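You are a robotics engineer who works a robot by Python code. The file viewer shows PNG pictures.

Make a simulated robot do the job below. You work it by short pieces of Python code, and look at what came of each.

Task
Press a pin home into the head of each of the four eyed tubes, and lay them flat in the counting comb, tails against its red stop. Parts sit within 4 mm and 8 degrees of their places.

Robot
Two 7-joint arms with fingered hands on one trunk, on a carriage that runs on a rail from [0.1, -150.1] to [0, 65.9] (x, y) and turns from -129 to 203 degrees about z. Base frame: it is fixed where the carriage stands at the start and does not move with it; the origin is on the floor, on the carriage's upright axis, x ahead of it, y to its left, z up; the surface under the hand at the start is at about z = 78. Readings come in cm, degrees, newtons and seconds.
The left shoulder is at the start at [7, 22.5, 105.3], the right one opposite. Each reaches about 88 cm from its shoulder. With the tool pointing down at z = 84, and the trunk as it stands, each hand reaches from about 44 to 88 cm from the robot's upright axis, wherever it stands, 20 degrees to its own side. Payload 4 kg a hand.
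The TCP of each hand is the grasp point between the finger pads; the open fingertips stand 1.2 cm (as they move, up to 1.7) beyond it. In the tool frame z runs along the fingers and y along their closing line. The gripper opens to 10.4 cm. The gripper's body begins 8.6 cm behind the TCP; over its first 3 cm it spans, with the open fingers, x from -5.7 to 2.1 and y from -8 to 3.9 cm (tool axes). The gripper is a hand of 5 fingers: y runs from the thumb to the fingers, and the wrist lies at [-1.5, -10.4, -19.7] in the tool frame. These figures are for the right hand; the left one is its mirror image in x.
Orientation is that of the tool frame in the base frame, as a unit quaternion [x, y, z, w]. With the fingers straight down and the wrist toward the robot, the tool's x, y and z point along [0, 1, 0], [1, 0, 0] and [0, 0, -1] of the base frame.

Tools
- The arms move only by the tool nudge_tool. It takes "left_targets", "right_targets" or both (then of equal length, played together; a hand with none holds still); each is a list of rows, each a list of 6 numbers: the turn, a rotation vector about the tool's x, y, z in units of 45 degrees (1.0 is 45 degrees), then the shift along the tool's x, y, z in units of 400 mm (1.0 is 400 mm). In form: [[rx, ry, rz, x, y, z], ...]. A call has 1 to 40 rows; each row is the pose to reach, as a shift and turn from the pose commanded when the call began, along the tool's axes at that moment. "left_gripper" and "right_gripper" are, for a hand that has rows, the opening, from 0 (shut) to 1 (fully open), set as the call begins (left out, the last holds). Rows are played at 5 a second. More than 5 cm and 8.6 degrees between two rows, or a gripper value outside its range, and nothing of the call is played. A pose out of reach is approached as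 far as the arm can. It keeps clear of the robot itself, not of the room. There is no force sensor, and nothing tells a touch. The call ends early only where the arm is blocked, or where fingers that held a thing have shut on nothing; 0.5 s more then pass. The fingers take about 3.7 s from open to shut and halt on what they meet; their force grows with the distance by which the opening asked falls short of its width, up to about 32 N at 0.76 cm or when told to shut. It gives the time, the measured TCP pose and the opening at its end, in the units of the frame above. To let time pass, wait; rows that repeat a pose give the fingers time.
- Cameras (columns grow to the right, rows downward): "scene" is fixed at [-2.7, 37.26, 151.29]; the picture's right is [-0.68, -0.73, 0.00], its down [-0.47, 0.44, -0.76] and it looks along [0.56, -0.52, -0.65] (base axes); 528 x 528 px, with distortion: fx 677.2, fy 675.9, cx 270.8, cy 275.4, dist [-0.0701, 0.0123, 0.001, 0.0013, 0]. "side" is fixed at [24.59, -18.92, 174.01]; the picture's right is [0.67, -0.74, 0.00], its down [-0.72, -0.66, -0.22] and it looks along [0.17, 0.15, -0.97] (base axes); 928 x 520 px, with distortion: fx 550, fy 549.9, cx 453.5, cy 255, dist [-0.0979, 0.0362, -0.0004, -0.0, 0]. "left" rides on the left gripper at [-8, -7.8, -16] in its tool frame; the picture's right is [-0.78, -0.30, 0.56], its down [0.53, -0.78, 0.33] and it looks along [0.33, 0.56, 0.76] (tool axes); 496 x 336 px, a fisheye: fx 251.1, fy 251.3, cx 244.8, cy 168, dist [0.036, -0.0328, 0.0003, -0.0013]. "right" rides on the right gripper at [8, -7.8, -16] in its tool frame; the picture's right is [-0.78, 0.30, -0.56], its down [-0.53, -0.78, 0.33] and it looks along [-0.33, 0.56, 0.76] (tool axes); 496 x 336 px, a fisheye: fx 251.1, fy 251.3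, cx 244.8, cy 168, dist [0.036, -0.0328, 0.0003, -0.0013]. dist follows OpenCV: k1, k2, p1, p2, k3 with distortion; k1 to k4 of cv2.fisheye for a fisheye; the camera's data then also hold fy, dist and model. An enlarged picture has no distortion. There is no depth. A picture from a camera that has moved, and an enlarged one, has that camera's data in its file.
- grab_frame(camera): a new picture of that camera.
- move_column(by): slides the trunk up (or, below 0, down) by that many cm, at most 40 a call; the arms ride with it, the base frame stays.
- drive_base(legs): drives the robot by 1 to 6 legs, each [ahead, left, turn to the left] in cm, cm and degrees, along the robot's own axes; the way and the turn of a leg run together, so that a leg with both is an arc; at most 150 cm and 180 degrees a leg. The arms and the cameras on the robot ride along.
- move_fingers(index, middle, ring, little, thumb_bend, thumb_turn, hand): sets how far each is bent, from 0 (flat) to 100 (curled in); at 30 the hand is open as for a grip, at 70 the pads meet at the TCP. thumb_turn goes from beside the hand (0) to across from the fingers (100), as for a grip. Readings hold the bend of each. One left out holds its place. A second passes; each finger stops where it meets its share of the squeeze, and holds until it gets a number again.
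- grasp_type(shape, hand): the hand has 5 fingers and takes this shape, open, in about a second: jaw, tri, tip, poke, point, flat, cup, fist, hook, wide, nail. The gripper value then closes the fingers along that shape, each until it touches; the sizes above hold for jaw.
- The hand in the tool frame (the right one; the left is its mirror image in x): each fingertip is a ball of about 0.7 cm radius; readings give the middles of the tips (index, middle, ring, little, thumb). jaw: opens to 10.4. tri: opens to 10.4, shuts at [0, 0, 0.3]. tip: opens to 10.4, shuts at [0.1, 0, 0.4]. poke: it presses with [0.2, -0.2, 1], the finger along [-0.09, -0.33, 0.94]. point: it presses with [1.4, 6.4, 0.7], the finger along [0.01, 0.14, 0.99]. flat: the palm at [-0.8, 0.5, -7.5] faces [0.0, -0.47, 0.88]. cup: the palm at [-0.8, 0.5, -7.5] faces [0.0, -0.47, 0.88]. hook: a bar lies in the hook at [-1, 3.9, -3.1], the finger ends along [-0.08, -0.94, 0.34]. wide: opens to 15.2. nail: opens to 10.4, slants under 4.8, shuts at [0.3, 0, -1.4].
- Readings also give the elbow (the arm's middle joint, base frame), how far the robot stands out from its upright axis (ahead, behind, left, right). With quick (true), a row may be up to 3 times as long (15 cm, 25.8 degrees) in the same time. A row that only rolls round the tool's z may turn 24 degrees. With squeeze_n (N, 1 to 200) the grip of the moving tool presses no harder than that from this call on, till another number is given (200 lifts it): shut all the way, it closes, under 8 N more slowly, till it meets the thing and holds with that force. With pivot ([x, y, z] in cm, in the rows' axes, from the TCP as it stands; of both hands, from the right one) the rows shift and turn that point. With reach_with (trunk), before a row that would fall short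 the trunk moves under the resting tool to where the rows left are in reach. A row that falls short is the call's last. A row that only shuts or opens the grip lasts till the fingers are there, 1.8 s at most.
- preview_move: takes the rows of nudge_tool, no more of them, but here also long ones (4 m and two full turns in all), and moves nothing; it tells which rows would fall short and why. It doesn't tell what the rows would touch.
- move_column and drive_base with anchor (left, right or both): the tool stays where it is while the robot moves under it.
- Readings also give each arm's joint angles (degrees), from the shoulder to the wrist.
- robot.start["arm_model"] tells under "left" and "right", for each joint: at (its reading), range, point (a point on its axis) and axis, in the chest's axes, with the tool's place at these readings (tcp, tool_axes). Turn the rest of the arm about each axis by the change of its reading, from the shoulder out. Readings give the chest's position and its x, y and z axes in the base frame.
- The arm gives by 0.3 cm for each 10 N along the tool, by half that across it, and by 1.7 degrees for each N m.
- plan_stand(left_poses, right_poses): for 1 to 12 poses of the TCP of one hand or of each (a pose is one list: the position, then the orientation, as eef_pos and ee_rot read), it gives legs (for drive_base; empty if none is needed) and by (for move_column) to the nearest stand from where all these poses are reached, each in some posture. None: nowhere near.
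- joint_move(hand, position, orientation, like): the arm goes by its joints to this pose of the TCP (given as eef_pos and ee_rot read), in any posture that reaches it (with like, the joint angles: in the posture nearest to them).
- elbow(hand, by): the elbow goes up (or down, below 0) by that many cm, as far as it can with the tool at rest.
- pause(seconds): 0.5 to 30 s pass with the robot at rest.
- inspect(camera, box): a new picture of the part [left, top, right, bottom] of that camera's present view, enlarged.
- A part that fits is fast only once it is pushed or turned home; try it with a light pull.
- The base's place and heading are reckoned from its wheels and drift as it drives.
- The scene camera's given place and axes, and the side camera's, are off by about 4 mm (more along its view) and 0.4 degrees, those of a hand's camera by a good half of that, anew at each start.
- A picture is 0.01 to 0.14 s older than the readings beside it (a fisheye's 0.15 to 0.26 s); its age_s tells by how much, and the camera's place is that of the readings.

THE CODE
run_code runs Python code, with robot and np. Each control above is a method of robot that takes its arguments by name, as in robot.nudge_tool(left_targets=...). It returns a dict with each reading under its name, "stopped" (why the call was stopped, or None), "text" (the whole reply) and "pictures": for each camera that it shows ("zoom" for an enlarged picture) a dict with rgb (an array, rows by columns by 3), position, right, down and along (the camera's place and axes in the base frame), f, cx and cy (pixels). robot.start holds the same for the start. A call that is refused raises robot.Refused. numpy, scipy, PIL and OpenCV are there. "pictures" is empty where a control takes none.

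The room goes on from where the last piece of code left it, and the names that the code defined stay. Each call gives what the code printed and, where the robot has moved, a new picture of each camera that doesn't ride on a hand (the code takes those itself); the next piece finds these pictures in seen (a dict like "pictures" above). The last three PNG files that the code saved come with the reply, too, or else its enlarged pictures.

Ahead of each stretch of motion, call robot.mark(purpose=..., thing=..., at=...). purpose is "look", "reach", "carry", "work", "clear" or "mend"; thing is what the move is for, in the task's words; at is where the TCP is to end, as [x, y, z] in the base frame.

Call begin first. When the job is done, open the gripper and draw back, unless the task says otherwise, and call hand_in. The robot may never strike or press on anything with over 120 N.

Request:
begin()

```text
The code runs in /workdir/runs/start0.
t: 0.0
left_eef_pos: [52.25, 9.64, 107.81]
left_ee_rot: [0.707, 0.708, 0.0, 0.0]
left_width: 10.38
left_shape: jaw
left_bend: [30.0, 30.0, 30.0, 30.0, 30.0, 97.0]
left_fingertips: [[-0.61, 5.8, 0.26], [1.11, 5.93, 0.44], [2.79, 5.96, 0.01], [4.26, 5.71, -1.88], [0.0, -5.94, 0.16]]
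left_joint angles: [107.1, 33.4, -70.5, 106.2, -103.9, 102.1, -111.5]
left_elbow: [35.02, 39.32, 114.55]
right_eef_pos: [43.61, -30.92, 111.85]
right_ee_rot: [0.707, 0.707, 0.0, 0.0]
right_width: 10.36
right_shape: jaw
right_bend: [30.0, 30.0, 30.0, 30.0, 30.0, 97.0]
right_fingertips: [[0.62, 5.84, 0.33], [-1.09, 5.85, 0.44], [-2.84, 5.86, 0.08], [-4.33, 5.73, -1.91], [0.08, -5.85, 0.19]]
right_joint angles: [93.2, 61.9, -38.5, 115.9, -95.3, 115.2, -134.1]
right_elbow: [24.16, -52.01, 107.8]
trunk travel left (down, up): [-54.8, 39.2]
robot x, y, heading: [0.51, -0.32, -0.0]
stands out: [59.8, 22.8, 87.9, 172.1]
chest position: [0.13, 0.07, 105.15]
chest axes: [[1.0, 0.0, 0.0], [0.0, 1.0, 0.0], [0.0, 0.0, 1.0]]
at 0 s; pictures: scene, side
```

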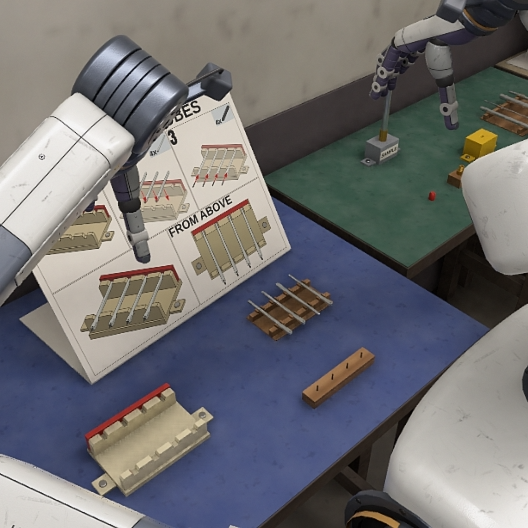

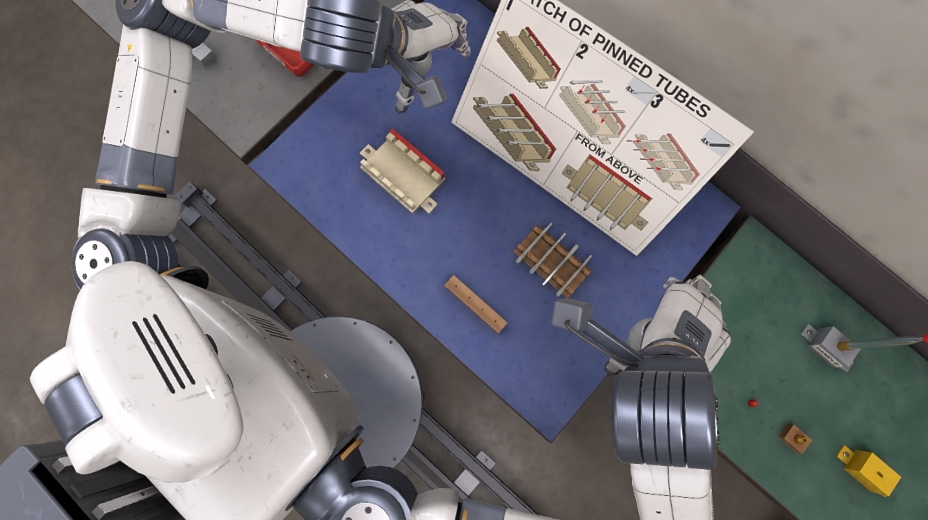

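```python
from PIL import Image
import cv2
print(robot.start.keys())
def zoom(cam, box, name):
    r = robot.inspect(camera=cam, box=box)
    p = r['pictures']['zoom']
    Image.fromarray(p['rgb']).save(name)
    return p
p=zoom('side',[450,0,760,260],'a.png')
print({k:(v if k!='rgb' else v.shape) for k,v in p.items()})
p=zoom('side',[500,210,610,310],'b.png')
p=zoom('scene',[235,260,345,350],'c.png')
```

```text
dict_keys(['stopped', 'text', 't', 'left_eef_pos', 'left_ee_rot', 'left_width', 'left_shape', 'left_bend', 'left_fingertips', 'left_joint angles', 'left_elbow', 'right_eef_pos', 'right_ee_rot', 'right_width', 'right_shape', 'right_bend', 'right_fingertips', 'right_joint angles', 'right_elbow', 'trunk travel left (down, up)', 'robot x, y, heading', 'stands out', 'chest position', 'chest axes', 'pictures', 'arm_model'])
{'position': array([ 24.59, -18.92, 174.01]), 'right': array([ 0.6722, -0.7403,  0.    ]), 'down': array([-0.7216, -0.6553, -0.2233]), 'along': array([ 0.1654,  0.1501, -0.9747]), 'f': 1048.9, 'cx': 161.6, 'cy': 508.4, 'age_s': 0.035, 'rgb': (518, 928, 3)}
at 0 s; pictures: a.png, b.png, c.png
```

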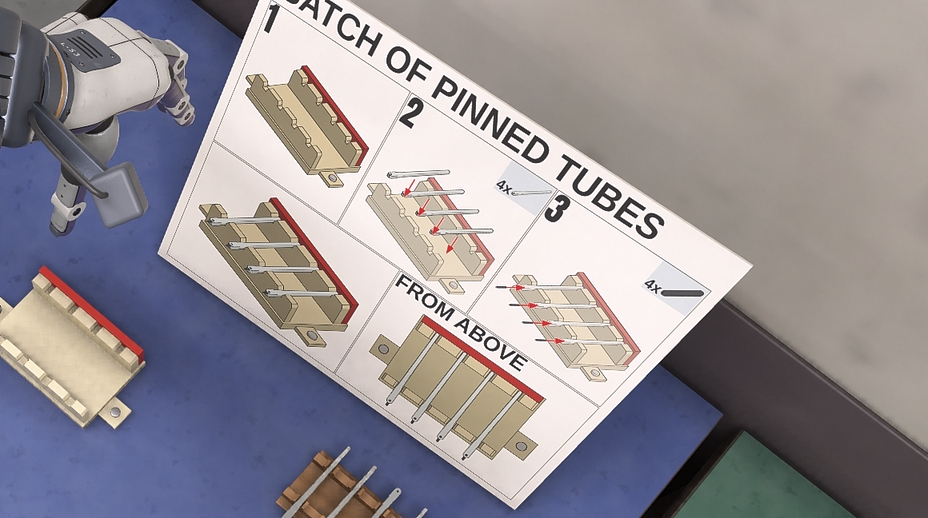

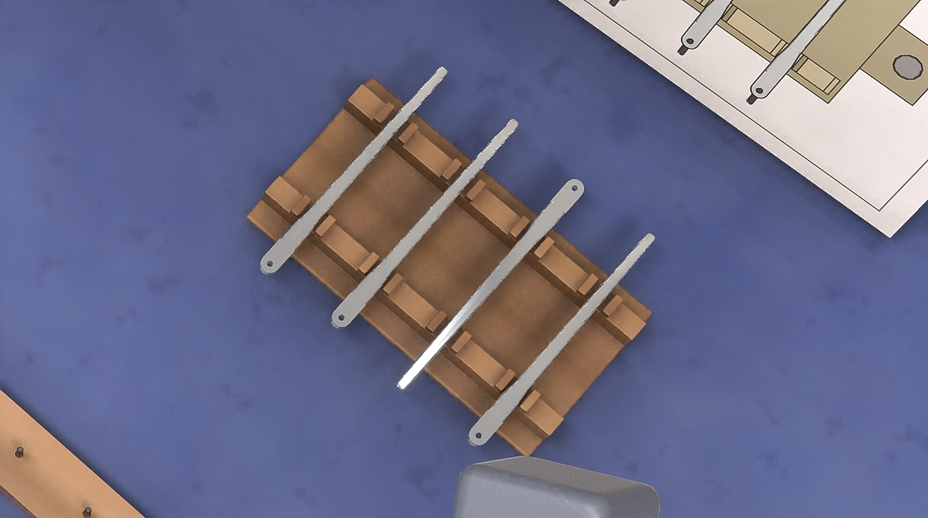

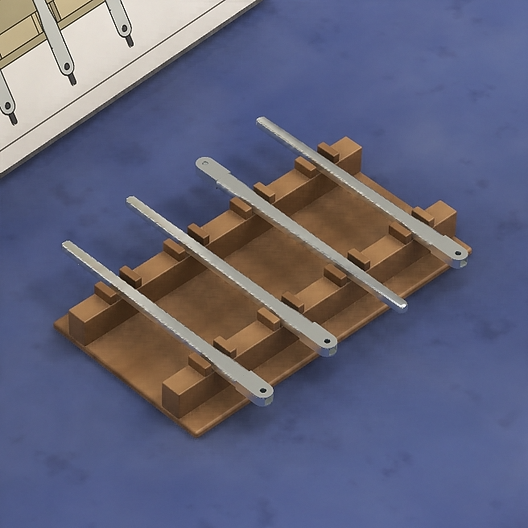

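```python
p=zoom('side',[610,100,740,200],'a.png')
p=zoom('side',[550,145,660,240],'b.png')
p=zoom('side',[460,85,565,180],'c.png')
```

```text
at 0 s; pictures: a.png, b.png, c.png
```

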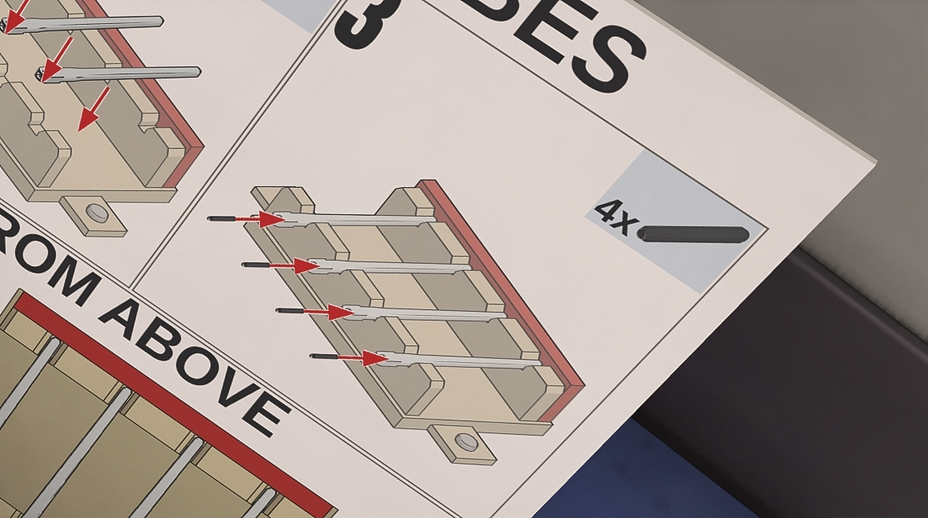

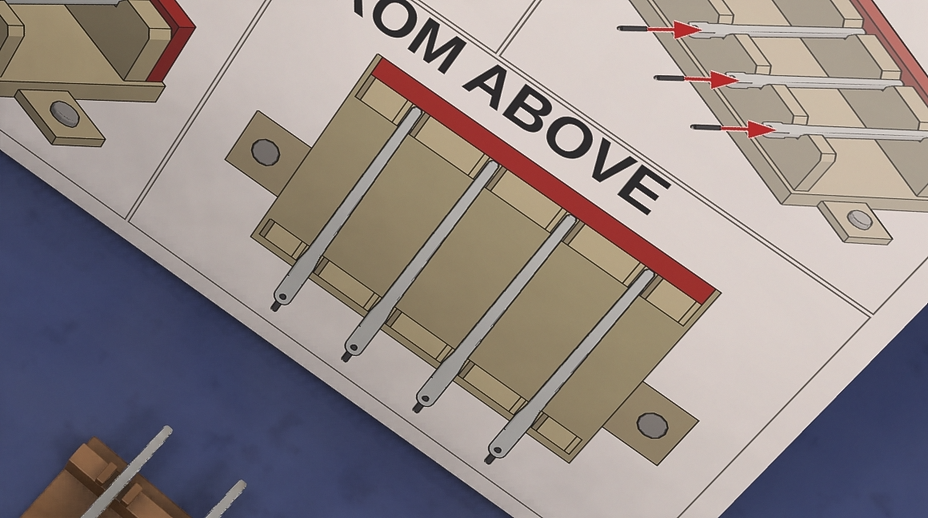

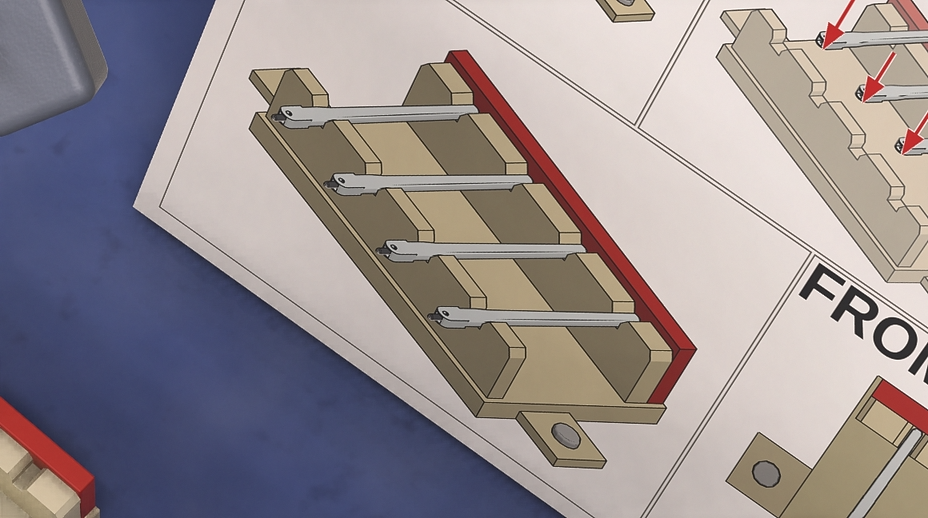

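```python
p=zoom('side',[350,122,455,220],'a.png')
p=zoom('scene',[75,370,225,505],'b.png')
p=zoom('scene',[295,335,383,418],'c.png')
```

```text
at 0 s; pictures: a.png, b.png, c.png
```

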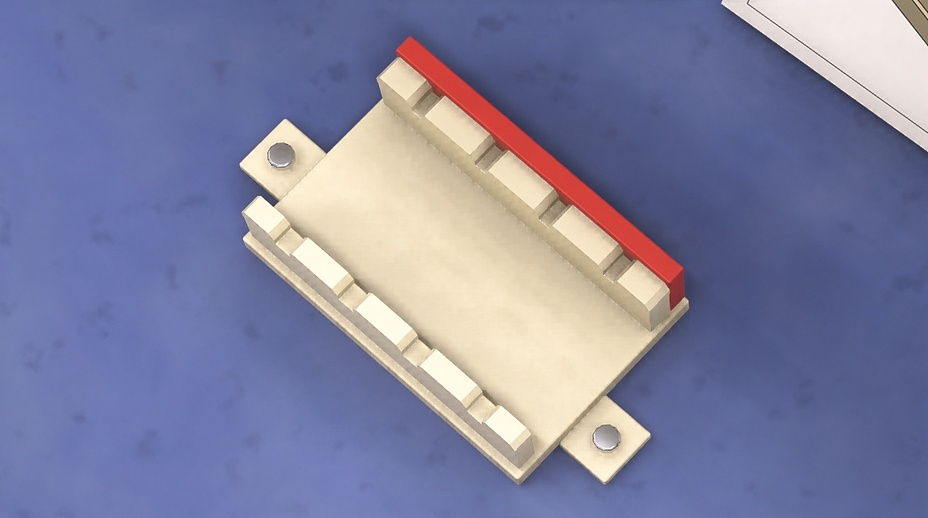

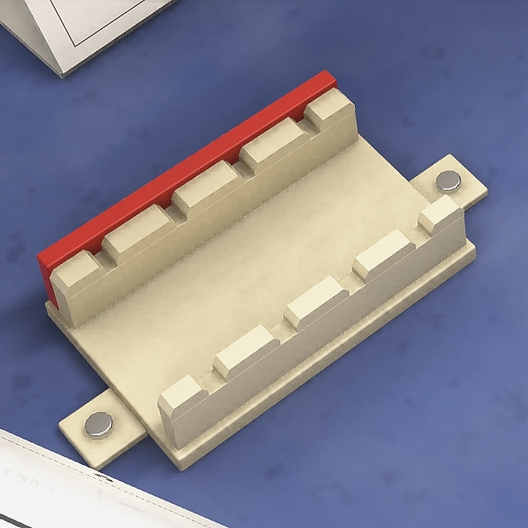

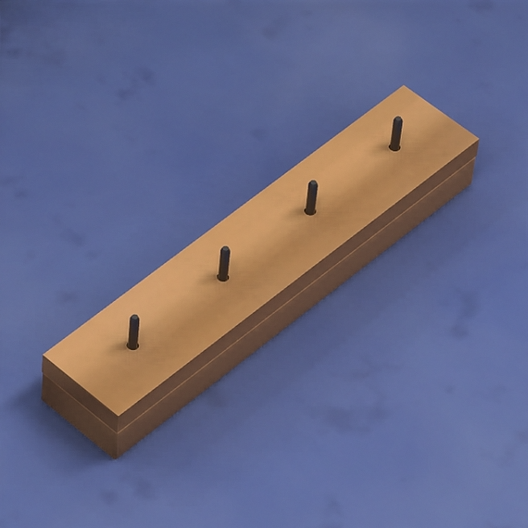

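```python
p=zoom('scene',[278,305,318,345],'a.png')
p=zoom('side',[555,65,660,150],'b.png')
p=zoom('scene',[340,80,528,230],'c.png')
print(robot.start['arm_model'])
print(robot.start['text'])
```

```text
{'left': {'at': [107.06, 33.37, -70.55, 106.23, -103.92, 102.15, -111.45], 'range': [[-66.0, 170.0], [-23.0, 147.0], [-147.0, 147.0], [2.0, 144.0], [-164.0, 164.0], [-115.0, 115.0], [-172.0, 172.0]], 'point': [[7.0, 15.5, 0.0], [7.0, 22.5, 0.0], [15.14, 28.11, 2.5], [34.94, 39.62, 9.27], [38.32, 30.92, 13.93], [41.78, 11.12, 22.27], [45.09, 11.12, 17.88]], 'axis': [[0.0, -1.0, 0.0], [-0.2934, 0.0, 0.956], [-0.7984, -0.55, -0.245], [0.4518, -0.2781, -0.8477], [-0.159, 0.9099, -0.3832], [0.7434, 0.3658, 0.56], [-0.6017, 0.0, 0.7987]], 'slides': [False, False, False, False, False, False, False], 'tcp': [52.23, 9.62, 2.54], 'tool_axes': [[0.0, 1.0, 0.0], [1.0, 0.0, -0.0001], [-0.0001, 0.0, -1.0]]}, 'right': {'at': [93.24, 61.91, -38.49, 115.94, -95.33, 115.16, -134.14], 'range': [[-66.0, 170.0], [-23.0, 147.0], [-147.0, 147.0], [2.0, 144.0], [-164.0, 164.0], [-115.0, 115.0], [-172.0, 172.0]], 'point': [[7.0, -15.5, 0.0], [7.0, -22.5, 0.0], [11.79, -31.5, 0.27], [23.99, -51.91, 2.53], [27.81, -46.59, 10.65], [33.2, -32.46, 26.3], [36.51, -32.46, 21.9]], 'axis': [[0.0, -1.0, 0.0], [0.0566, 0.0, -0.9984], [0.4701, -0.8822, 0.0266], [-0.7246, -0.3685, 0.5824], [0.2476, 0.6494, 0.719], [-0.573, 0.6965, -0.4318], [0.6018, 0.0, -0.7986]], 'slides': [False, False, False, False, False, False, False], 'tcp': [43.64, -30.96, 6.57], 'tool_axes': [[0.0001, 1.0, 0.0001], [1.0, -0.0001, 0.0], [0.0, 0.0001, -1.0]]}}
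t: 0.0
left_eef_pos: [52.25, 9.64, 107.81]
left_ee_rot: [0.707, 0.708, 0.0, 0.0]
left_width: 10.38
left_shape: jaw
left_bend: [30.0, 30.0, 30.0, 30.0, 30.0, 97.0]
left_fingertips: [[-0.61, 5.8, 0.26], [1.11, 5.93, 0.44], [2.79, 5.96, 0.01], [4.26, 5.71, -1.88], [0.0, -5.94, 0.16]]
left_joint angles: [107.1, 33.4, -70.5, 106.2, -103.9, 102.1, -111.5]
left_elbow: [35.02, 39.32, 114.55]
right_eef_pos: [43.61, -30.92, 111.85]
right_ee_rot: [0.707, 0.707, 0.0, 0.0]
right_width: 10.36
right_shape: jaw
right_bend: [30.0, 30.0, 30.0, 30.0, 30.0, 97.0]
right_fingertips: [[0.62, 5.84, 0.33], [-1.09, 5.85, 0.44], [-2.84, 5.86, 0.08], [-4.33, 5.73, -1.91], [0.08, -5.85, 0.19]]
right_joint angles: [93.2, 61.9, -38.5, 115.9, -95.3, 115.2, -134.1]
right_elbow: [24.16, -52.01, 107.8]
trunk travel left (down, up): [-54.8, 39.2]
robot x, y, heading: [0.51, -0.32, -0.0]
stands out: [59.8, 22.8, 87.9, 172.1]
chest position: [0.13, 0.07, 105.15]
chest axes: [[1.0, 0.0, 0.0], [0.0, 1.0, 0.0], [0.0, 0.0, 1.0]]
at 0 s; pictures: a.png, b.png, c.png
```

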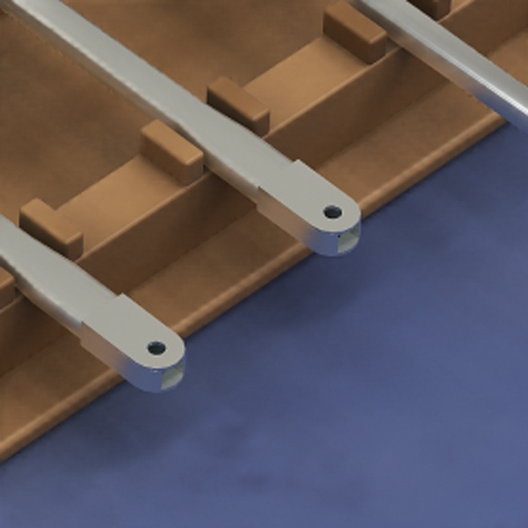

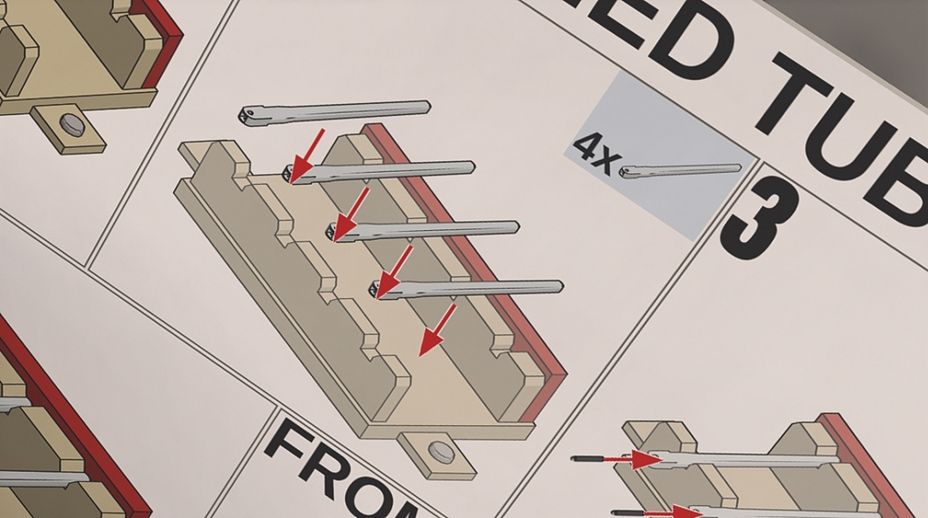

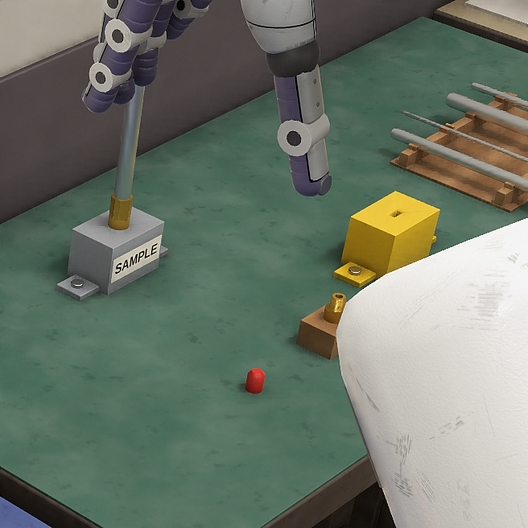

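```python
from scipy.spatial.transform import Rotation as Rot
np.set_printoptions(precision=3, suppress=True, linewidth=150)
def ray(p,u,v):
    d = np.array(p['along'])+ (u-p['cx'])/p['f']*np.array(p['right'])+(v-p['cy'])/p.get('fy',p['f'])*np.array(p['down'])
    return np.array(p['position'],float), d/np.linalg.norm(d)
def tri(*rays):
    A=np.zeros((3,3));b=np.zeros(3)
    for o,d in rays:
        M=np.eye(3)-np.outer(d,d);A+=M;b+=M@o
    X=np.linalg.solve(A,b)
    return X,[float(np.linalg.norm(np.cross(X-o,d))) for o,d in rays]
def proj(p,X):
    d=np.array(X)-p['position']
    z=d@p['along']
    return np.array([p['cx']+p['f']*(d@p['right'])/z, p['cy']+p.get('fy',p['f'])*(d@p['down'])/z])
def atz(r,z):
    o,d=r; return o+d*(z-o[2])/d[2]
Z={}
Z['side_rack']=zoom('side',[500,210,610,310],'x.png')
Z['scene_rack']=zoom('scene',[235,260,345,350],'x.png')
Z['side_comb']=zoom('side',[350,122,455,220],'x.png')
Z['scene_comb']=zoom('scene',[75,370,225,505],'x.png')
Z['scene_pins']=zoom('scene',[295,335,383,418],'x.png')
Z['side_pins']=zoom('side',[400,262,554,348],'a.png')
for k,p in Z.items(): print(k,p['f'],p['cx'],p['cy'])
for n,a,b in [('eye1',(269.5,263.5),(262.5,390.5)),('eye2',(341.5,317.5),(327,341)),('eye3',(574,188),(205,162)),('eye4',(478.5,435.5),(458,253)),
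 ('tail1',(444,69),(64,243)),('tail2',(514,121),(128,198)),('tail3',(401,386),(405,306)),('tail4',(652,235),(259,119)),
 ('base',(247,215),(197,436)),('base',(372,79),(54,323))]:
    print(n,tri(ray(Z['side_rack'],*a),ray(Z['scene_rack'],*b)))
for n,a,b in [('screwL',(281,154),(98,423)),('screwR',(607,437),(448,180)),('redL',(410,37),(38,256)),('redR',(683,268),(327,70)),('baseL',(244,238),(182,461)),('baseR',(521,477),(476,247))]:
    print(n,tri(ray(Z['side_comb'],*a),ray(Z['scene_comb'],*b)))
```

```text
side_rack 2825.6 -61.3 233.2
scene_rack 3247.7 171.9 121.5
side_comb 2876.1 733.0 701.6
scene_comb 2338.9 686.4 -302.6
scene_pins 4044.5 -144.7 -342.8
side_pins 3290.3 322.2 -41.9
eye1 (array([ 47.41 , -13.475,  79.661]), [0.0031153270718970814, 0.00311532707189586])
eye2 (array([ 47.632, -16.521,  79.618]), [0.01443250823483471, 0.014432508234848634])
eye3 (array([ 56.397, -19.509,  79.754]), [0.039653674853404604, 0.03965367485340763])
eye4 (array([ 47.656, -22.577,  79.558]), [0.023061100116600917, 0.023061100116603176])
tail1 (array([ 56.694, -13.463,  79.664]), [0.03141356614307985, 0.03141356614306382])
tail2 (array([ 56.877, -16.458,  79.685]), [0.03408703693617458, 0.03408703693618363])
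tail3 (array([ 47.185, -19.564,  79.486]), [0.051229893911984584, 0.05122989391198374])
tail4 (array([ 56.961, -22.557,  79.536]), [0.06475177606942333, 0.06475177606942073])
base (array([ 48.537, -11.696,  78.072]), [0.050166088218990865, 0.0501660882189822])
base (array([ 55.229, -11.722,  78.213]), [0.002319385448603285, 0.002319385448604057])
screwL (array([44.718, 20.975, 79.023]), [0.046062660350650556, 0.046062660350640584])
screwR (array([44.812,  5.336, 78.756]), [0.026519223398035915, 0.026519223398034135])
redL (array([50.233, 19.512, 81.787]), [0.0024638258765930917, 0.002463825876593492])
redR (array([50.317,  6.744, 81.657]), [0.04025033411974914, 0.04025033411976953])
baseL (array([41.525, 19.689, 79.018]), [0.00933224643932429, 0.00933224643933279])
baseR (array([41.712,  6.532, 78.734]), [0.019669541328668418, 0.019669541328680595])
at 0 s; pictures: x.png, a.png
```

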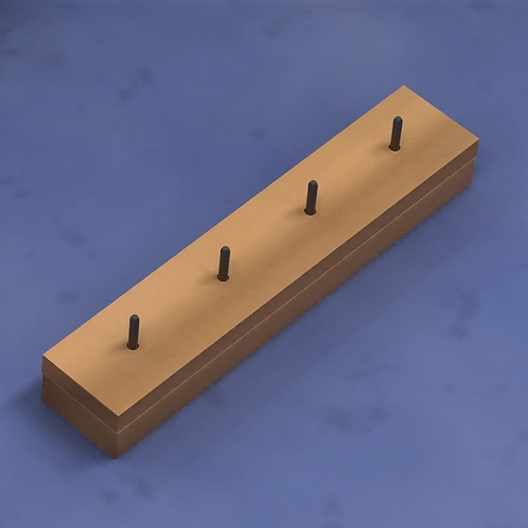

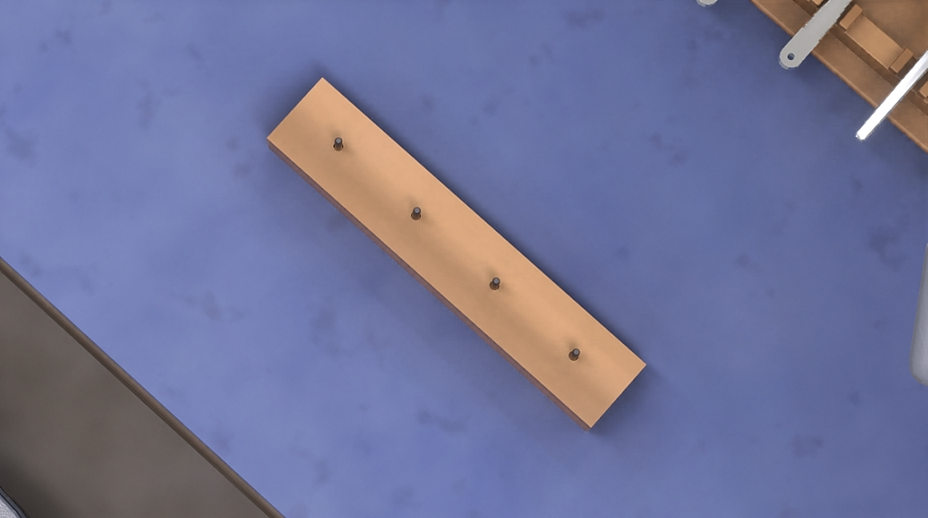

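```python
for n,a,b in [('tip1',(338.5,140.5),(134,316)),('tip2',(417,210),(225,248)),('tip3',(496,280),(313,182)),('tip4',(575.5,351.5),(398,118)),
 ('h1',(338,146.5),(133,346)),('h2',(416,216),(223,277)),('h3',(494.5,286),(310.5,211)),('h4',(573.5,356.5),(395,147)),
 ('c',(322,77.5),(42,357)),('c',(267,138),(119,417)),('c',(592,427),(480,140)),('c',(646,364),(404,85))]:
    print(n,tri(ray(Z['side_pins'],*a),ray(Z['scene_pins'],*b)))
S0=robot.start['pictures']
print({k:{kk:vv for kk,vv in v.items() if kk!='rgb'} for k,v in S0.items()})
def rayraw(p,u,v):
    K=np.array([[p['f'],0,p['cx']],[0,p.get('fy',p['f']),p['cy']],[0,0,1]])
    pt=np.array([[[u,v]]],float)
    if 'dist' not in p: return ray(p,u,v)
    if len(p['dist'])==4: n=cv2.fisheye.undistortPoints(pt,K,np.array(p['dist'],float))[0,0]
    else: n=cv2.undistortPoints(pt,K,np.array(p['dist'],float))[0,0]
    d=np.array(p['along'])+n[0]*np.array(p['right'])+n[1]*np.array(p['down'])
    return np.array(p['position'],float),d/np.linalg.norm(d)
for n,a,b in [('boardBL',(452,122),(91,382)),('boardBR',(637,254),(291,249)),('boardTR',(753,131),(229,95)),('tableFR',(551,440),(490,328))]:
    print(n,tri(rayraw(S0['side'],*a),rayraw(S0['scene'],*b)))
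print(atz(rayraw(S0['side'],249,164),78))
L0=robot.grab_frame(camera='left')['pictures']['left'];R0=robot.grab_frame(camera='right')['pictures']['right']
Image.fromarray(L0['rgb']).resize((992,672)).save('a.png');Image.fromarray(R0['rgb']).resize((992,672)).save('b.png')
print({k:v for k,v in R0.items() if k!='rgb'})
```

```text
tip1 (array([36.836, -8.459, 80.469]), [0.05336298495850301, 0.0533629849585099])
tip2 (array([ 36.849, -11.483,  80.423]), [0.04159079215045715, 0.04159079215044526])
tip3 (array([ 36.857, -14.501,  80.395]), [0.029151124737812194, 0.029151124737802788])
tip4 (array([ 36.855, -17.525,  80.371]), [0.03103985830642486, 0.03103985830641065])
h1 (array([36.819, -8.458, 79.446]), [0.042086019541688474, 0.04208601954169775])
h2 (array([ 36.835, -11.495,  79.411]), [0.046783951766310526, 0.046783951766298904])
h3 (array([ 36.844, -14.53 ,  79.366]), [0.04213093662983857, 0.042130936629832645])
h4 (array([ 36.851, -17.558,  79.334]), [0.03836520428744928, 0.038365204287437685])
c (array([38.026, -6.734, 79.413]), [0.04548728206495192, 0.04548728206493957])
c (array([35.616, -6.758, 79.435]), [0.0425229446761984, 0.042522944676197195])
c (array([ 35.681, -19.291,  79.236]), [0.010937672857438524, 0.010937672857451041])
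c (array([ 38.067, -19.252,  79.342]), [0.01598043486207661, 0.015980434862072568])
{'scene': {'position': array([ -2.7 ,  37.26, 151.29]), 'right': array([-0.683, -0.73 ,  0.   ]), 'down': array([-0.473,  0.443, -0.761]), 'along': array([ 0.556, -0.52 , -0.648]), 'f': 677.2, 'cx': 270.8, 'cy': 275.4, 'fy': 675.9, 'dist': array([-0.07 ,  0.012,  0.001,  0.001,  0.   ]), 'model': 'radial', 'age_s': 0.027}, 'right': {'position': array([ 35.82, -22.91, 127.89]), 'right': array([ 0.296, -0.776,  0.557]), 'down': array([-0.776, -0.535, -0.333]), 'along': array([ 0.556, -0.333, -0.761]), 'f': 251.1, 'cx': 244.8, 'cy': 168.0, 'fy': 251.3, 'dist': array([ 0.036, -0.033,  0.   , -0.001]), 'model': 'fisheye', 'age_s': 0.248}, 'left': {'position': array([ 44.45,   1.51, 123.91]), 'right': array([-0.295, -0.777, -0.557]), 'down': array([-0.778,  0.533, -0.332]), 'along': array([ 0.555,  0.335, -0.761]), 'f': 251.1, 'cx': 244.8, 'cy': 168.0, 'fy': 251.3, 'dist': array([ 0.036, -0.033,  0.   , -0.001]), 'model': 'fisheye', 'age_s': 0.187}, 'side': {'position': array([ 24.59, -18.92, 174.01]), 'right': array([ 0.672, -0.74 ,  0.   ]), 'down': array([-0.722, -0.655, -0.223]), 'along': array([ 0.165,  0.15 , -0.975]), 'f': 550.0, 'cx': 453.5, 'cy': 255.0, 'fy': 549.9, 'dist': array([-0.098,  0.036, -0.   , -0.   ,  0.   ]), 'model': 'radial', 'age_s': 0.035}}
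boardBL (array([59.66 , 13.293, 78.933]), [0.05544009113377881, 0.05544009113377584])
boardBR (array([ 63.005, -28.716,  78.25 ]), [0.2673438132785565, 0.26734381327853296])
boardTR (array([ 78.598, -28.172, 102.492]), [1.0102645118187874, 1.0102645118187759])
tableFR (array([ 28.176, -37.893,  77.71 ]), [0.08704649959694903, 0.08704649959695987])
[27.947 36.381 78.   ]
{'position': array([ 35.82, -22.91, 127.89]), 'right': array([ 0.296, -0.776,  0.557]), 'down': array([-0.776, -0.535, -0.333]), 'along': array([ 0.556, -0.333, -0.761]), 'f': 251.1, 'cx': 244.8, 'cy': 168.0, 'fy': 251.3, 'dist': array([ 0.036, -0.033,  0.   , -0.001]), 'model': 'fisheye', 'age_s': 0.248}
at 0 s; pictures: a.png, b.png
```

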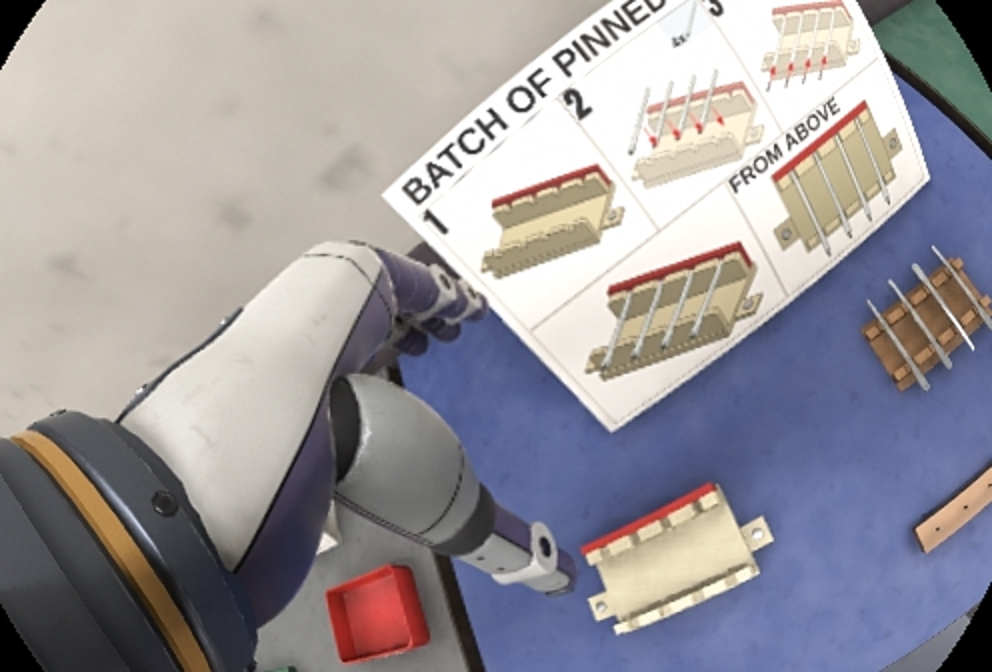

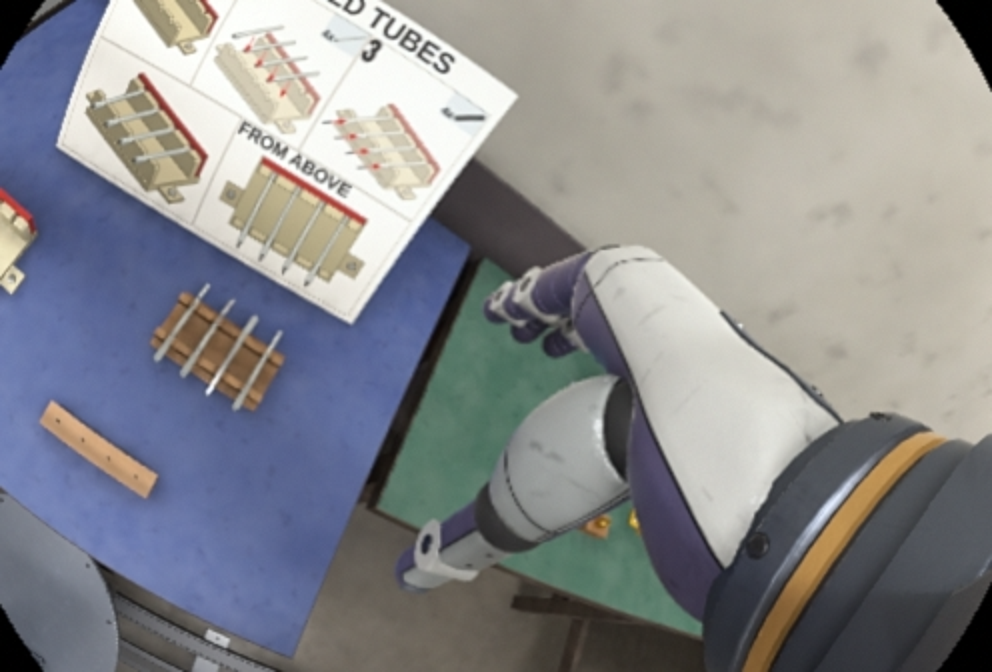

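```python
Z['L_above']=zoom('left',[375,45,460,135],'a.png')
Z['L_p3']=zoom('left',[372,0,440,50],'b.png')
Z['L_fin']=zoom('left',[290,125,385,195],'c.png')
```

```text
at 0 s; pictures: a.png, b.png, c.png
```

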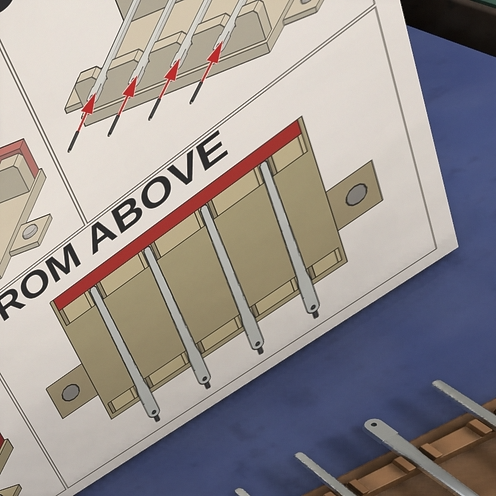

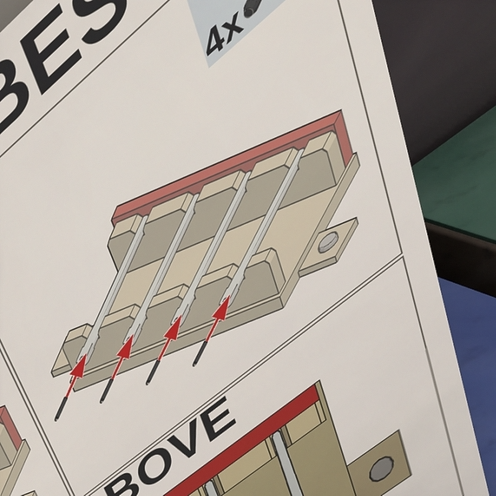

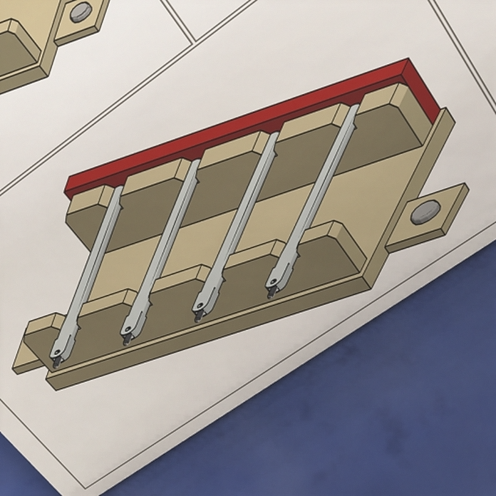

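```python
p=zoom('side',[550,145,660,240],'x.png')
src=np.float32([(380,54),(720,293),(571,462),(251,236)])
s=60
dst=np.float32([(1,1),(14,1),(14,9.8),(1,9.8)])*s
H=cv2.getPerspectiveTransform(src,dst)
Image.fromarray(cv2.warpPerspective(p['rgb'],H,(15*s,13*s),flags=cv2.INTER_CUBIC)).save('a.png')
AM=robot.start['arm_model']
from scipy.optimize import least_squares
def fk(hand,q,chest=np.array([0.13,0.07,105.15]),pts=False):
    m=AM[hand];R=np.eye(3);t=np.zeros(3);P=[]
    for i in range(7):
        a=np.array(m['axis'][i]);a/=np.linalg.norm(a);p=np.array(m['point'][i])
        P.append(R@p+t+chest)
        Ri=Rot.from_rotvec(a*np.radians(q[i]-m['at'][i])).as_matrix()
        t=t+R@(p-Ri@p);R=R@Ri
    out=(R@np.array(m['tcp'])+t+chest, R@np.array(m['tool_axes']).T)
    return out+(np.array(P),) if pts else out
def ik(hand,pos,Rm,q0,chest=np.array([0.13,0.07,105.15]),w=0.002):
    rg=np.array(AM[hand]['range'])
    def f(q):
        p,R=fk(hand,q,chest)
        return np.r_[p-pos,np.degrees(Rot.from_matrix(R@Rm.T).as_rotvec())*0.5,w*(q-q0)]
    r=least_squares(f,np.clip(q0,rg[:,0]+1.1,rg[:,1]-1.1),bounds=(rg[:,0]+1,rg[:,1]-1))
    return r.x,np.linalg.norm(r.fun[:6])
def toolR(h,y,alpha):
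    h=np.array(h,float);h/=np.linalg.norm(h);y=np.array(y,float);y-=h*(y@h);y/=np.linalg.norm(y)
    n=np.cross(h,y);a=np.radians(alpha)
    x=np.cos(a)*h-np.sin(a)*n; z=np.sin(a)*h+np.cos(a)*n
    return np.c_[x,y,z]
def az(d): return np.array([np.cos(np.radians(d)),np.sin(np.radians(d)),0])
qR=np.array(robot.start['right_joint angles'])
def show(n,pos,Rm,q0=qR,hand='right',**k):
    q,e=ik(hand,np.array(pos),Rm,q0,**k);P=fk(hand,q,pts=True,**{kk:v for kk,v in k.items() if kk=='chest'})[2]
    print(n,q.round(0),round(e,2),'elb',P[3].round(0),'wr',P[5].round(0),'cam',(pos+Rm@np.array([8 if hand=='right' else -8,-7.8,-16])).round(1));return q
for al in (0,15,25):
    print('alpha',al)
    q=show('pick',[52,-13.5,79.6],toolR([-1,0,0],[0,1,0],al))
    show('pick3',[52,-19.5,79.6],toolR([1,0,0],[0,-1,0],al))
    show('place',[45.5,17.6,81],toolR([-1,0,0],[0,1,0],al),q)
    for a in (90,110,130,150,180,210):
        show('press%d'%a,[36.85,-13,85],toolR([0,0,-1],az(a),al),q)
```

```text
alpha 0
pick [ 121.   35. -146.  118. -108.    8. -171.] 10.33 elb [ 33. -41. 118.] wr [ 43. -20.  97.] cam [ 44.  -21.3  95.6]
pick3 [  91.   30. -101.   99. -104.  114.  -22.] 0.0 elb [ 38. -38. 105.] wr [51. -9. 99.] cam [ 60.  -11.7  95.6]
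place [ 102.    4. -111.   97.  -90.   32. -171.] 3.48 elb [ 41. -23. 111.] wr [ 43.   7. 100.] cam [37.5  9.8 97. ]
press90 [ 117.   58. -126.  143. -163.   36. -171.] 19.16 elb [ 25. -50. 113.] wr [ 32. -21. 103.] cam [ 20.8 -20.8  77. ]
press110 [ 139.   65. -146.  143. -163.    7. -171.] 18.59 elb [ 18. -53. 116.] wr [ 32. -26. 105.] cam [ 24.5 -25.8  77. ]
press130 [ 141.   65. -146.  143. -163.   -7. -171.] 19.41 elb [ 18. -53. 116.] wr [ 32. -26. 105.] cam [ 29.6 -29.3  77. ]
press150 [ 135.   64. -146.  127. -163.  -43. -171.] 20.91 elb [ 19. -53. 115.] wr [ 39. -30. 104.] cam [ 35.6 -30.8  77. ]
press180 [  98.   52. -119.   93. -163.  -92. -171.] 21.53 elb [ 29. -48. 107.] wr [ 54. -32.  95.] cam [ 44.6 -29.   77. ]
press210 [  86.   38. -110.   79. -163. -114. -171.] 20.64 elb [ 35. -42. 103.] wr [ 59. -24.  91.] cam [ 51.6 -23.   77. ]
alpha 15
pick [ 120.   33. -146.  119.  -97.    9. -171.] 15.33 elb [ 33. -40. 118.] wr [ 43. -19.  96.] cam [ 48.4 -21.3  97.1]
pick3 [  88.   33. -100.  110. -117.  114.  -10.] 0.0 elb [ 37. -39. 104.] wr [45. -9. 98.] cam [ 55.6 -11.7  97.1]
place [  86.    7.  -93.   94.  -90.   49. -171.] 6.92 elb [ 41. -25. 103.] wr [ 45.   7. 101.] cam [41.9  9.8 98.5]
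press90 [ 118.   64. -132.  143. -163.   27. -171.] 13.83 elb [ 22. -52. 112.] wr [ 31. -24. 101.] cam [ 19.3 -20.8  81.4]
press110 [ 134.   63. -146.  143. -163.    8. -171.] 12.77 elb [ 20. -52. 115.] wr [ 32. -25. 102.] cam [ 23.  -26.3  81.4]
press130 [ 136.   59. -146.  143. -163.   -4. -171.] 14.16 elb [ 21. -51. 117.] wr [ 32. -24. 104.] cam [ 28.4 -30.2  81.4]
press150 [ 133.   54. -146.  126. -163.  -38. -171.] 16.5 elb [ 24. -49. 118.] wr [ 40. -26. 103.] cam [ 34.8 -32.1  81.4]
press180 [ 121.   43. -141.  102. -163.  -80. -171.] 19.43 elb [ 30. -45. 117.] wr [ 51. -27. 101.] cam [ 44.6 -30.5  81.4]
press210 [ 101.   29. -126.   76. -163. -114. -171.] 21.4 elb [ 37. -38. 110.] wr [ 61. -21.  96.] cam [ 52.4 -24.3  81.4]
alpha 25
pick [  66.   40.  -63.  110.  -90.   80. -171.] 18.39 elb [ 32. -43.  95.] wr [ 48. -16. 103.] cam [ 51.5 -21.3  97.5]
pick3 [  87.   34. -102.  116. -125.  114.   -2.] 0.0 elb [ 36. -40. 103.] wr [42. -9. 97.] cam [ 52.5 -11.7  97.5]
place [  75.    6.  -80.   90.  -90.   62. -171.] 8.52 elb [ 40. -24.  97.] wr [ 47.   7. 101.] cam [45.   9.8 98.9]
press90 [ 117.   67. -136.  143. -163.   24. -171.] 10.55 elb [ 21. -53. 111.] wr [ 31. -25.  99.] cam [ 19.  -20.8  84.5]
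press110 [ 130.   62. -146.  143. -163.    9. -171.] 9.07 elb [ 21. -52. 115.] wr [ 31. -25. 101.] cam [ 22.7 -26.4  84.5]
press130 [ 133.   56. -146.  143. -163.   -2. -171.] 11.02 elb [ 23. -50. 118.] wr [ 32. -23. 102.] cam [ 28.2 -30.5  84.5]
press150 [ 132.   48. -146.  126. -163.  -34. -171.] 13.88 elb [ 26. -47. 120.] wr [ 40. -24. 103.] cam [ 34.7 -32.4  84.5]
press180 [ 127.   36. -146.  105. -163.  -75. -171.] 17.6 elb [ 31. -41. 121.] wr [ 51. -24. 103.] cam [ 44.6 -30.9  84.5]
press210 [ 108.   22. -135.   75. -163. -113. -171.] 21.65 elb [ 38. -34. 114.] wr [ 61. -18.  98.] cam [ 52.5 -24.6  84.5]
at 0 s; pictures: x.png, a.png
```

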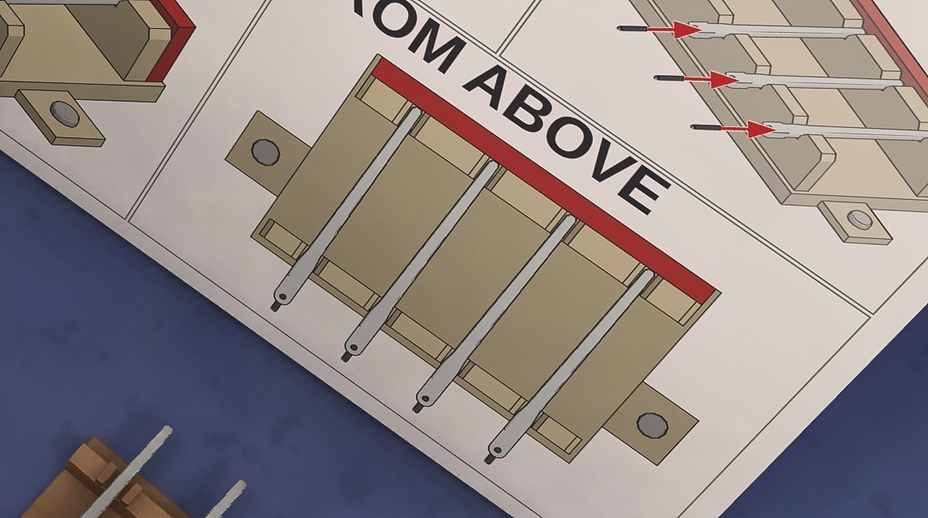

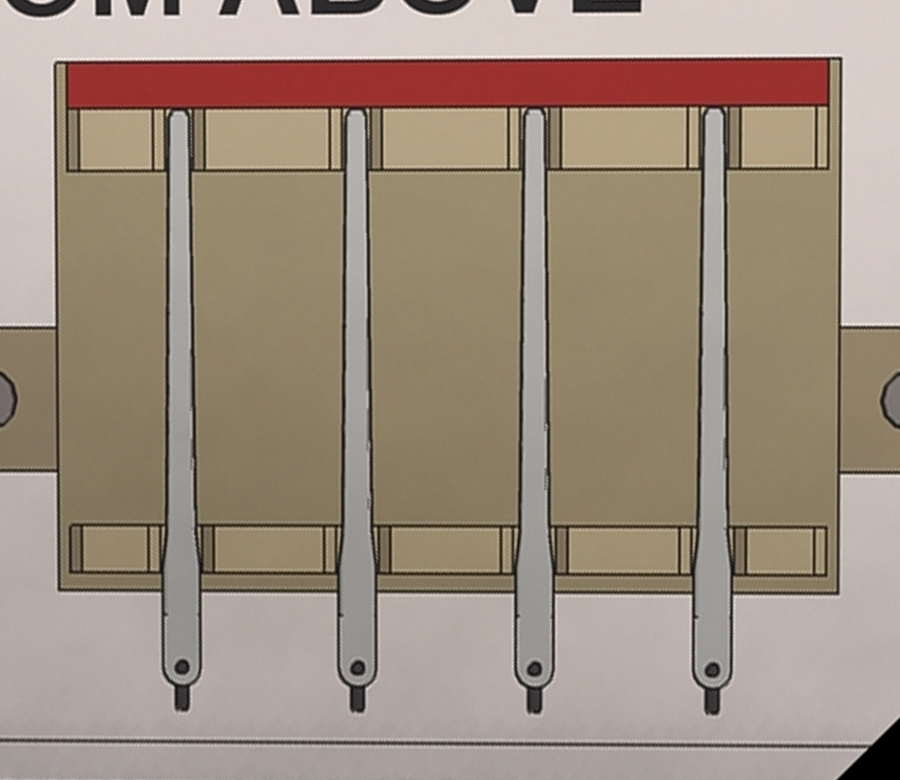

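```python
qF=np.array([70,30,-50,100,80,-70,-40.])
for al in (0,15,25):
    print('alpha',al)
    q=show('pick',[52,-13.5,79.6],toolR([-1,0,0],[0,1,0],al),qF)
    show('pick3',[52,-19.5,79.6],toolR([1,0,0],[0,-1,0],al),np.array([91,30,-101,99,76,-110,158.]))
    show('place',[45.5,17.6,81],toolR([-1,0,0],[0,1,0],al),q)
    for a in (90,110,130,150,180,210):
        show('press%d'%a,[36.85,-13,85],toolR([0,0,-1],az(a),al),q)
```

```text
alpha 0
pick [ 57.  42. -53.  97.  93. -79. -45.] 0.0 elb [ 30. -44.  92.] wr [ 53. -24.  99.] cam [ 44.  -21.3  95.6]
pick3 [  92.   30. -102.   99.   76. -113.  158.] 0.0 elb [ 38. -38. 106.] wr [50. -9. 99.] cam [ 60.  -11.7  95.6]
place [ 63.   2. -66.  89.  70. -74. -14.] 0.0 elb [ 38. -22.  91.] wr [ 47.   7. 101.] cam [37.5  9.8 97. ]
press90 [ -37.   38.  -14.  143.   30.   -2. -101.] 2.95 elb [ -7. -43.  82.] wr [ 18. -24.  83.] cam [ 20.8 -20.8  77. ]
press110 [  20.   83.  -70.  143.   70.   25. -115.] 0.0 elb [ 10. -56. 100.] wr [ 22. -30.  86.] cam [ 24.5 -25.8  77. ]
press130 [ -17.   14.   17.  132.  106.  -81. -152.] 0.0 elb [ -1. -31.  73.] wr [ 28. -34.  87.] cam [ 29.6 -29.3  77. ]
press150 [  -4.   20.   12.  120.  116.  -97. -152.] 0.0 elb [  7. -34.  73.] wr [ 36. -35.  87.] cam [ 35.6 -30.8  77. ]
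press180 [  16.   27.   -6.  100.  130. -114. -156.] 0.0 elb [ 17. -38.  76.] wr [ 47. -33.  87.] cam [ 44.6 -29.   77. ]
press210 [  44.   40.  -51.   92.  148. -114. -171.] 4.1 elb [ 27. -43.  87.] wr [ 53. -25.  89.] cam [ 51.6 -23.   77. ]
alpha 15
pick [ 59.  36. -53.  84. 100. -90. -44.] 0.0 elb [ 32. -41.  92.] wr [ 59. -24.  98.] cam [ 48.4 -21.3  97.1]
pick3 [  91.   33. -104.  110.   66. -111.  171.] 0.0 elb [ 37. -39. 105.] wr [45. -9. 98.] cam [ 55.6 -11.7  97.1]
place [ 64.  -0. -64.  77.  84. -77. -17.] 0.0 elb [ 38. -21.  91.] wr [ 52.   7. 100.] cam [41.9  9.8 98.5]
press90 [-29.  45. -13. 143.  28. -13. -80.] 6.24 elb [ -3. -46.  83.] wr [ 21. -26.  85.] cam [ 19.3 -20.8  81.4]
press110 [ -25.   28.   10.  143.   87.  -55. -128.] 2.37 elb [ -4. -39.  77.] wr [ 25. -31.  90.] cam [ 23.  -26.3  81.4]
press130 [ -12.   21.   16.  137.   98.  -83. -131.] 0.0 elb [  3. -35.  74.] wr [ 29. -33.  92.] cam [ 28.4 -30.2  81.4]
press150 [   1.   25.   10.  124.  111.  -97. -136.] 0.0 elb [ 10. -37.  74.] wr [ 37. -34.  92.] cam [ 34.8 -32.1  81.4]
press180 [  20.   30.   -9.  105.  124. -114. -145.] 0.0 elb [ 19. -39.  78.] wr [ 47. -32.  92.] cam [ 44.6 -30.5  81.4]
press210 [  55.   42.  -62.   92.  143. -114. -171.] 1.59 elb [ 29. -44.  91.] wr [ 54. -24.  92.] cam [ 52.4 -24.3  81.4]
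alpha 25
pick [ 60.  31. -52.  74. 104. -97. -43.] 0.0 elb [ 34. -39.  91.] wr [ 62. -24.  97.] cam [ 51.5 -21.3  97.5]
pick3 [  83.   37.  -96.  115.   51. -114.  171.] 1.68 elb [ 35. -41. 101.] wr [ 43. -10.  97.] cam [ 52.5 -11.7  97.5]
place [ 64.  -3. -62.  68.  91. -81. -20.] 0.0 elb [ 38. -19.  91.] wr [55.  7. 98.] cam [45.   9.8 98.9]
press90 [-13.  62. -22. 143.  22. -19. -47.] 7.59 elb [  5. -52.  89.] wr [ 25. -27.  89.] cam [ 19.  -20.8  84.5]
press110 [  31.   86.  -62.  143.  104.   -5. -115.] 3.11 elb [ 10. -56. 102.] wr [ 27. -30.  93.] cam [ 22.7 -26.4  84.5]
press130 [  -6.   25.   13.  138.   94.  -87. -117.] 0.0 elb [  6. -37.  74.] wr [ 30. -32.  95.] cam [ 28.2 -30.5  84.5]
press150 [   6.   28.    6.  126.  108.  -99. -125.] 0.0 elb [ 12. -39.  76.] wr [ 37. -33.  95.] cam [ 34.7 -32.4  84.5]
press180 [  24.   32.  -12.  108.  121. -114. -138.] 0.0 elb [ 21. -40.  79.] wr [ 47. -30.  95.] cam [ 44.6 -30.9  84.5]
press210 [  62.   43.  -68.   93.  140. -114. -170.] 0.0 elb [ 31. -44.  94.] wr [ 55. -23.  95.] cam [ 52.5 -24.6  84.5]
at 0 s; pictures: none, as the robot has not moved
```

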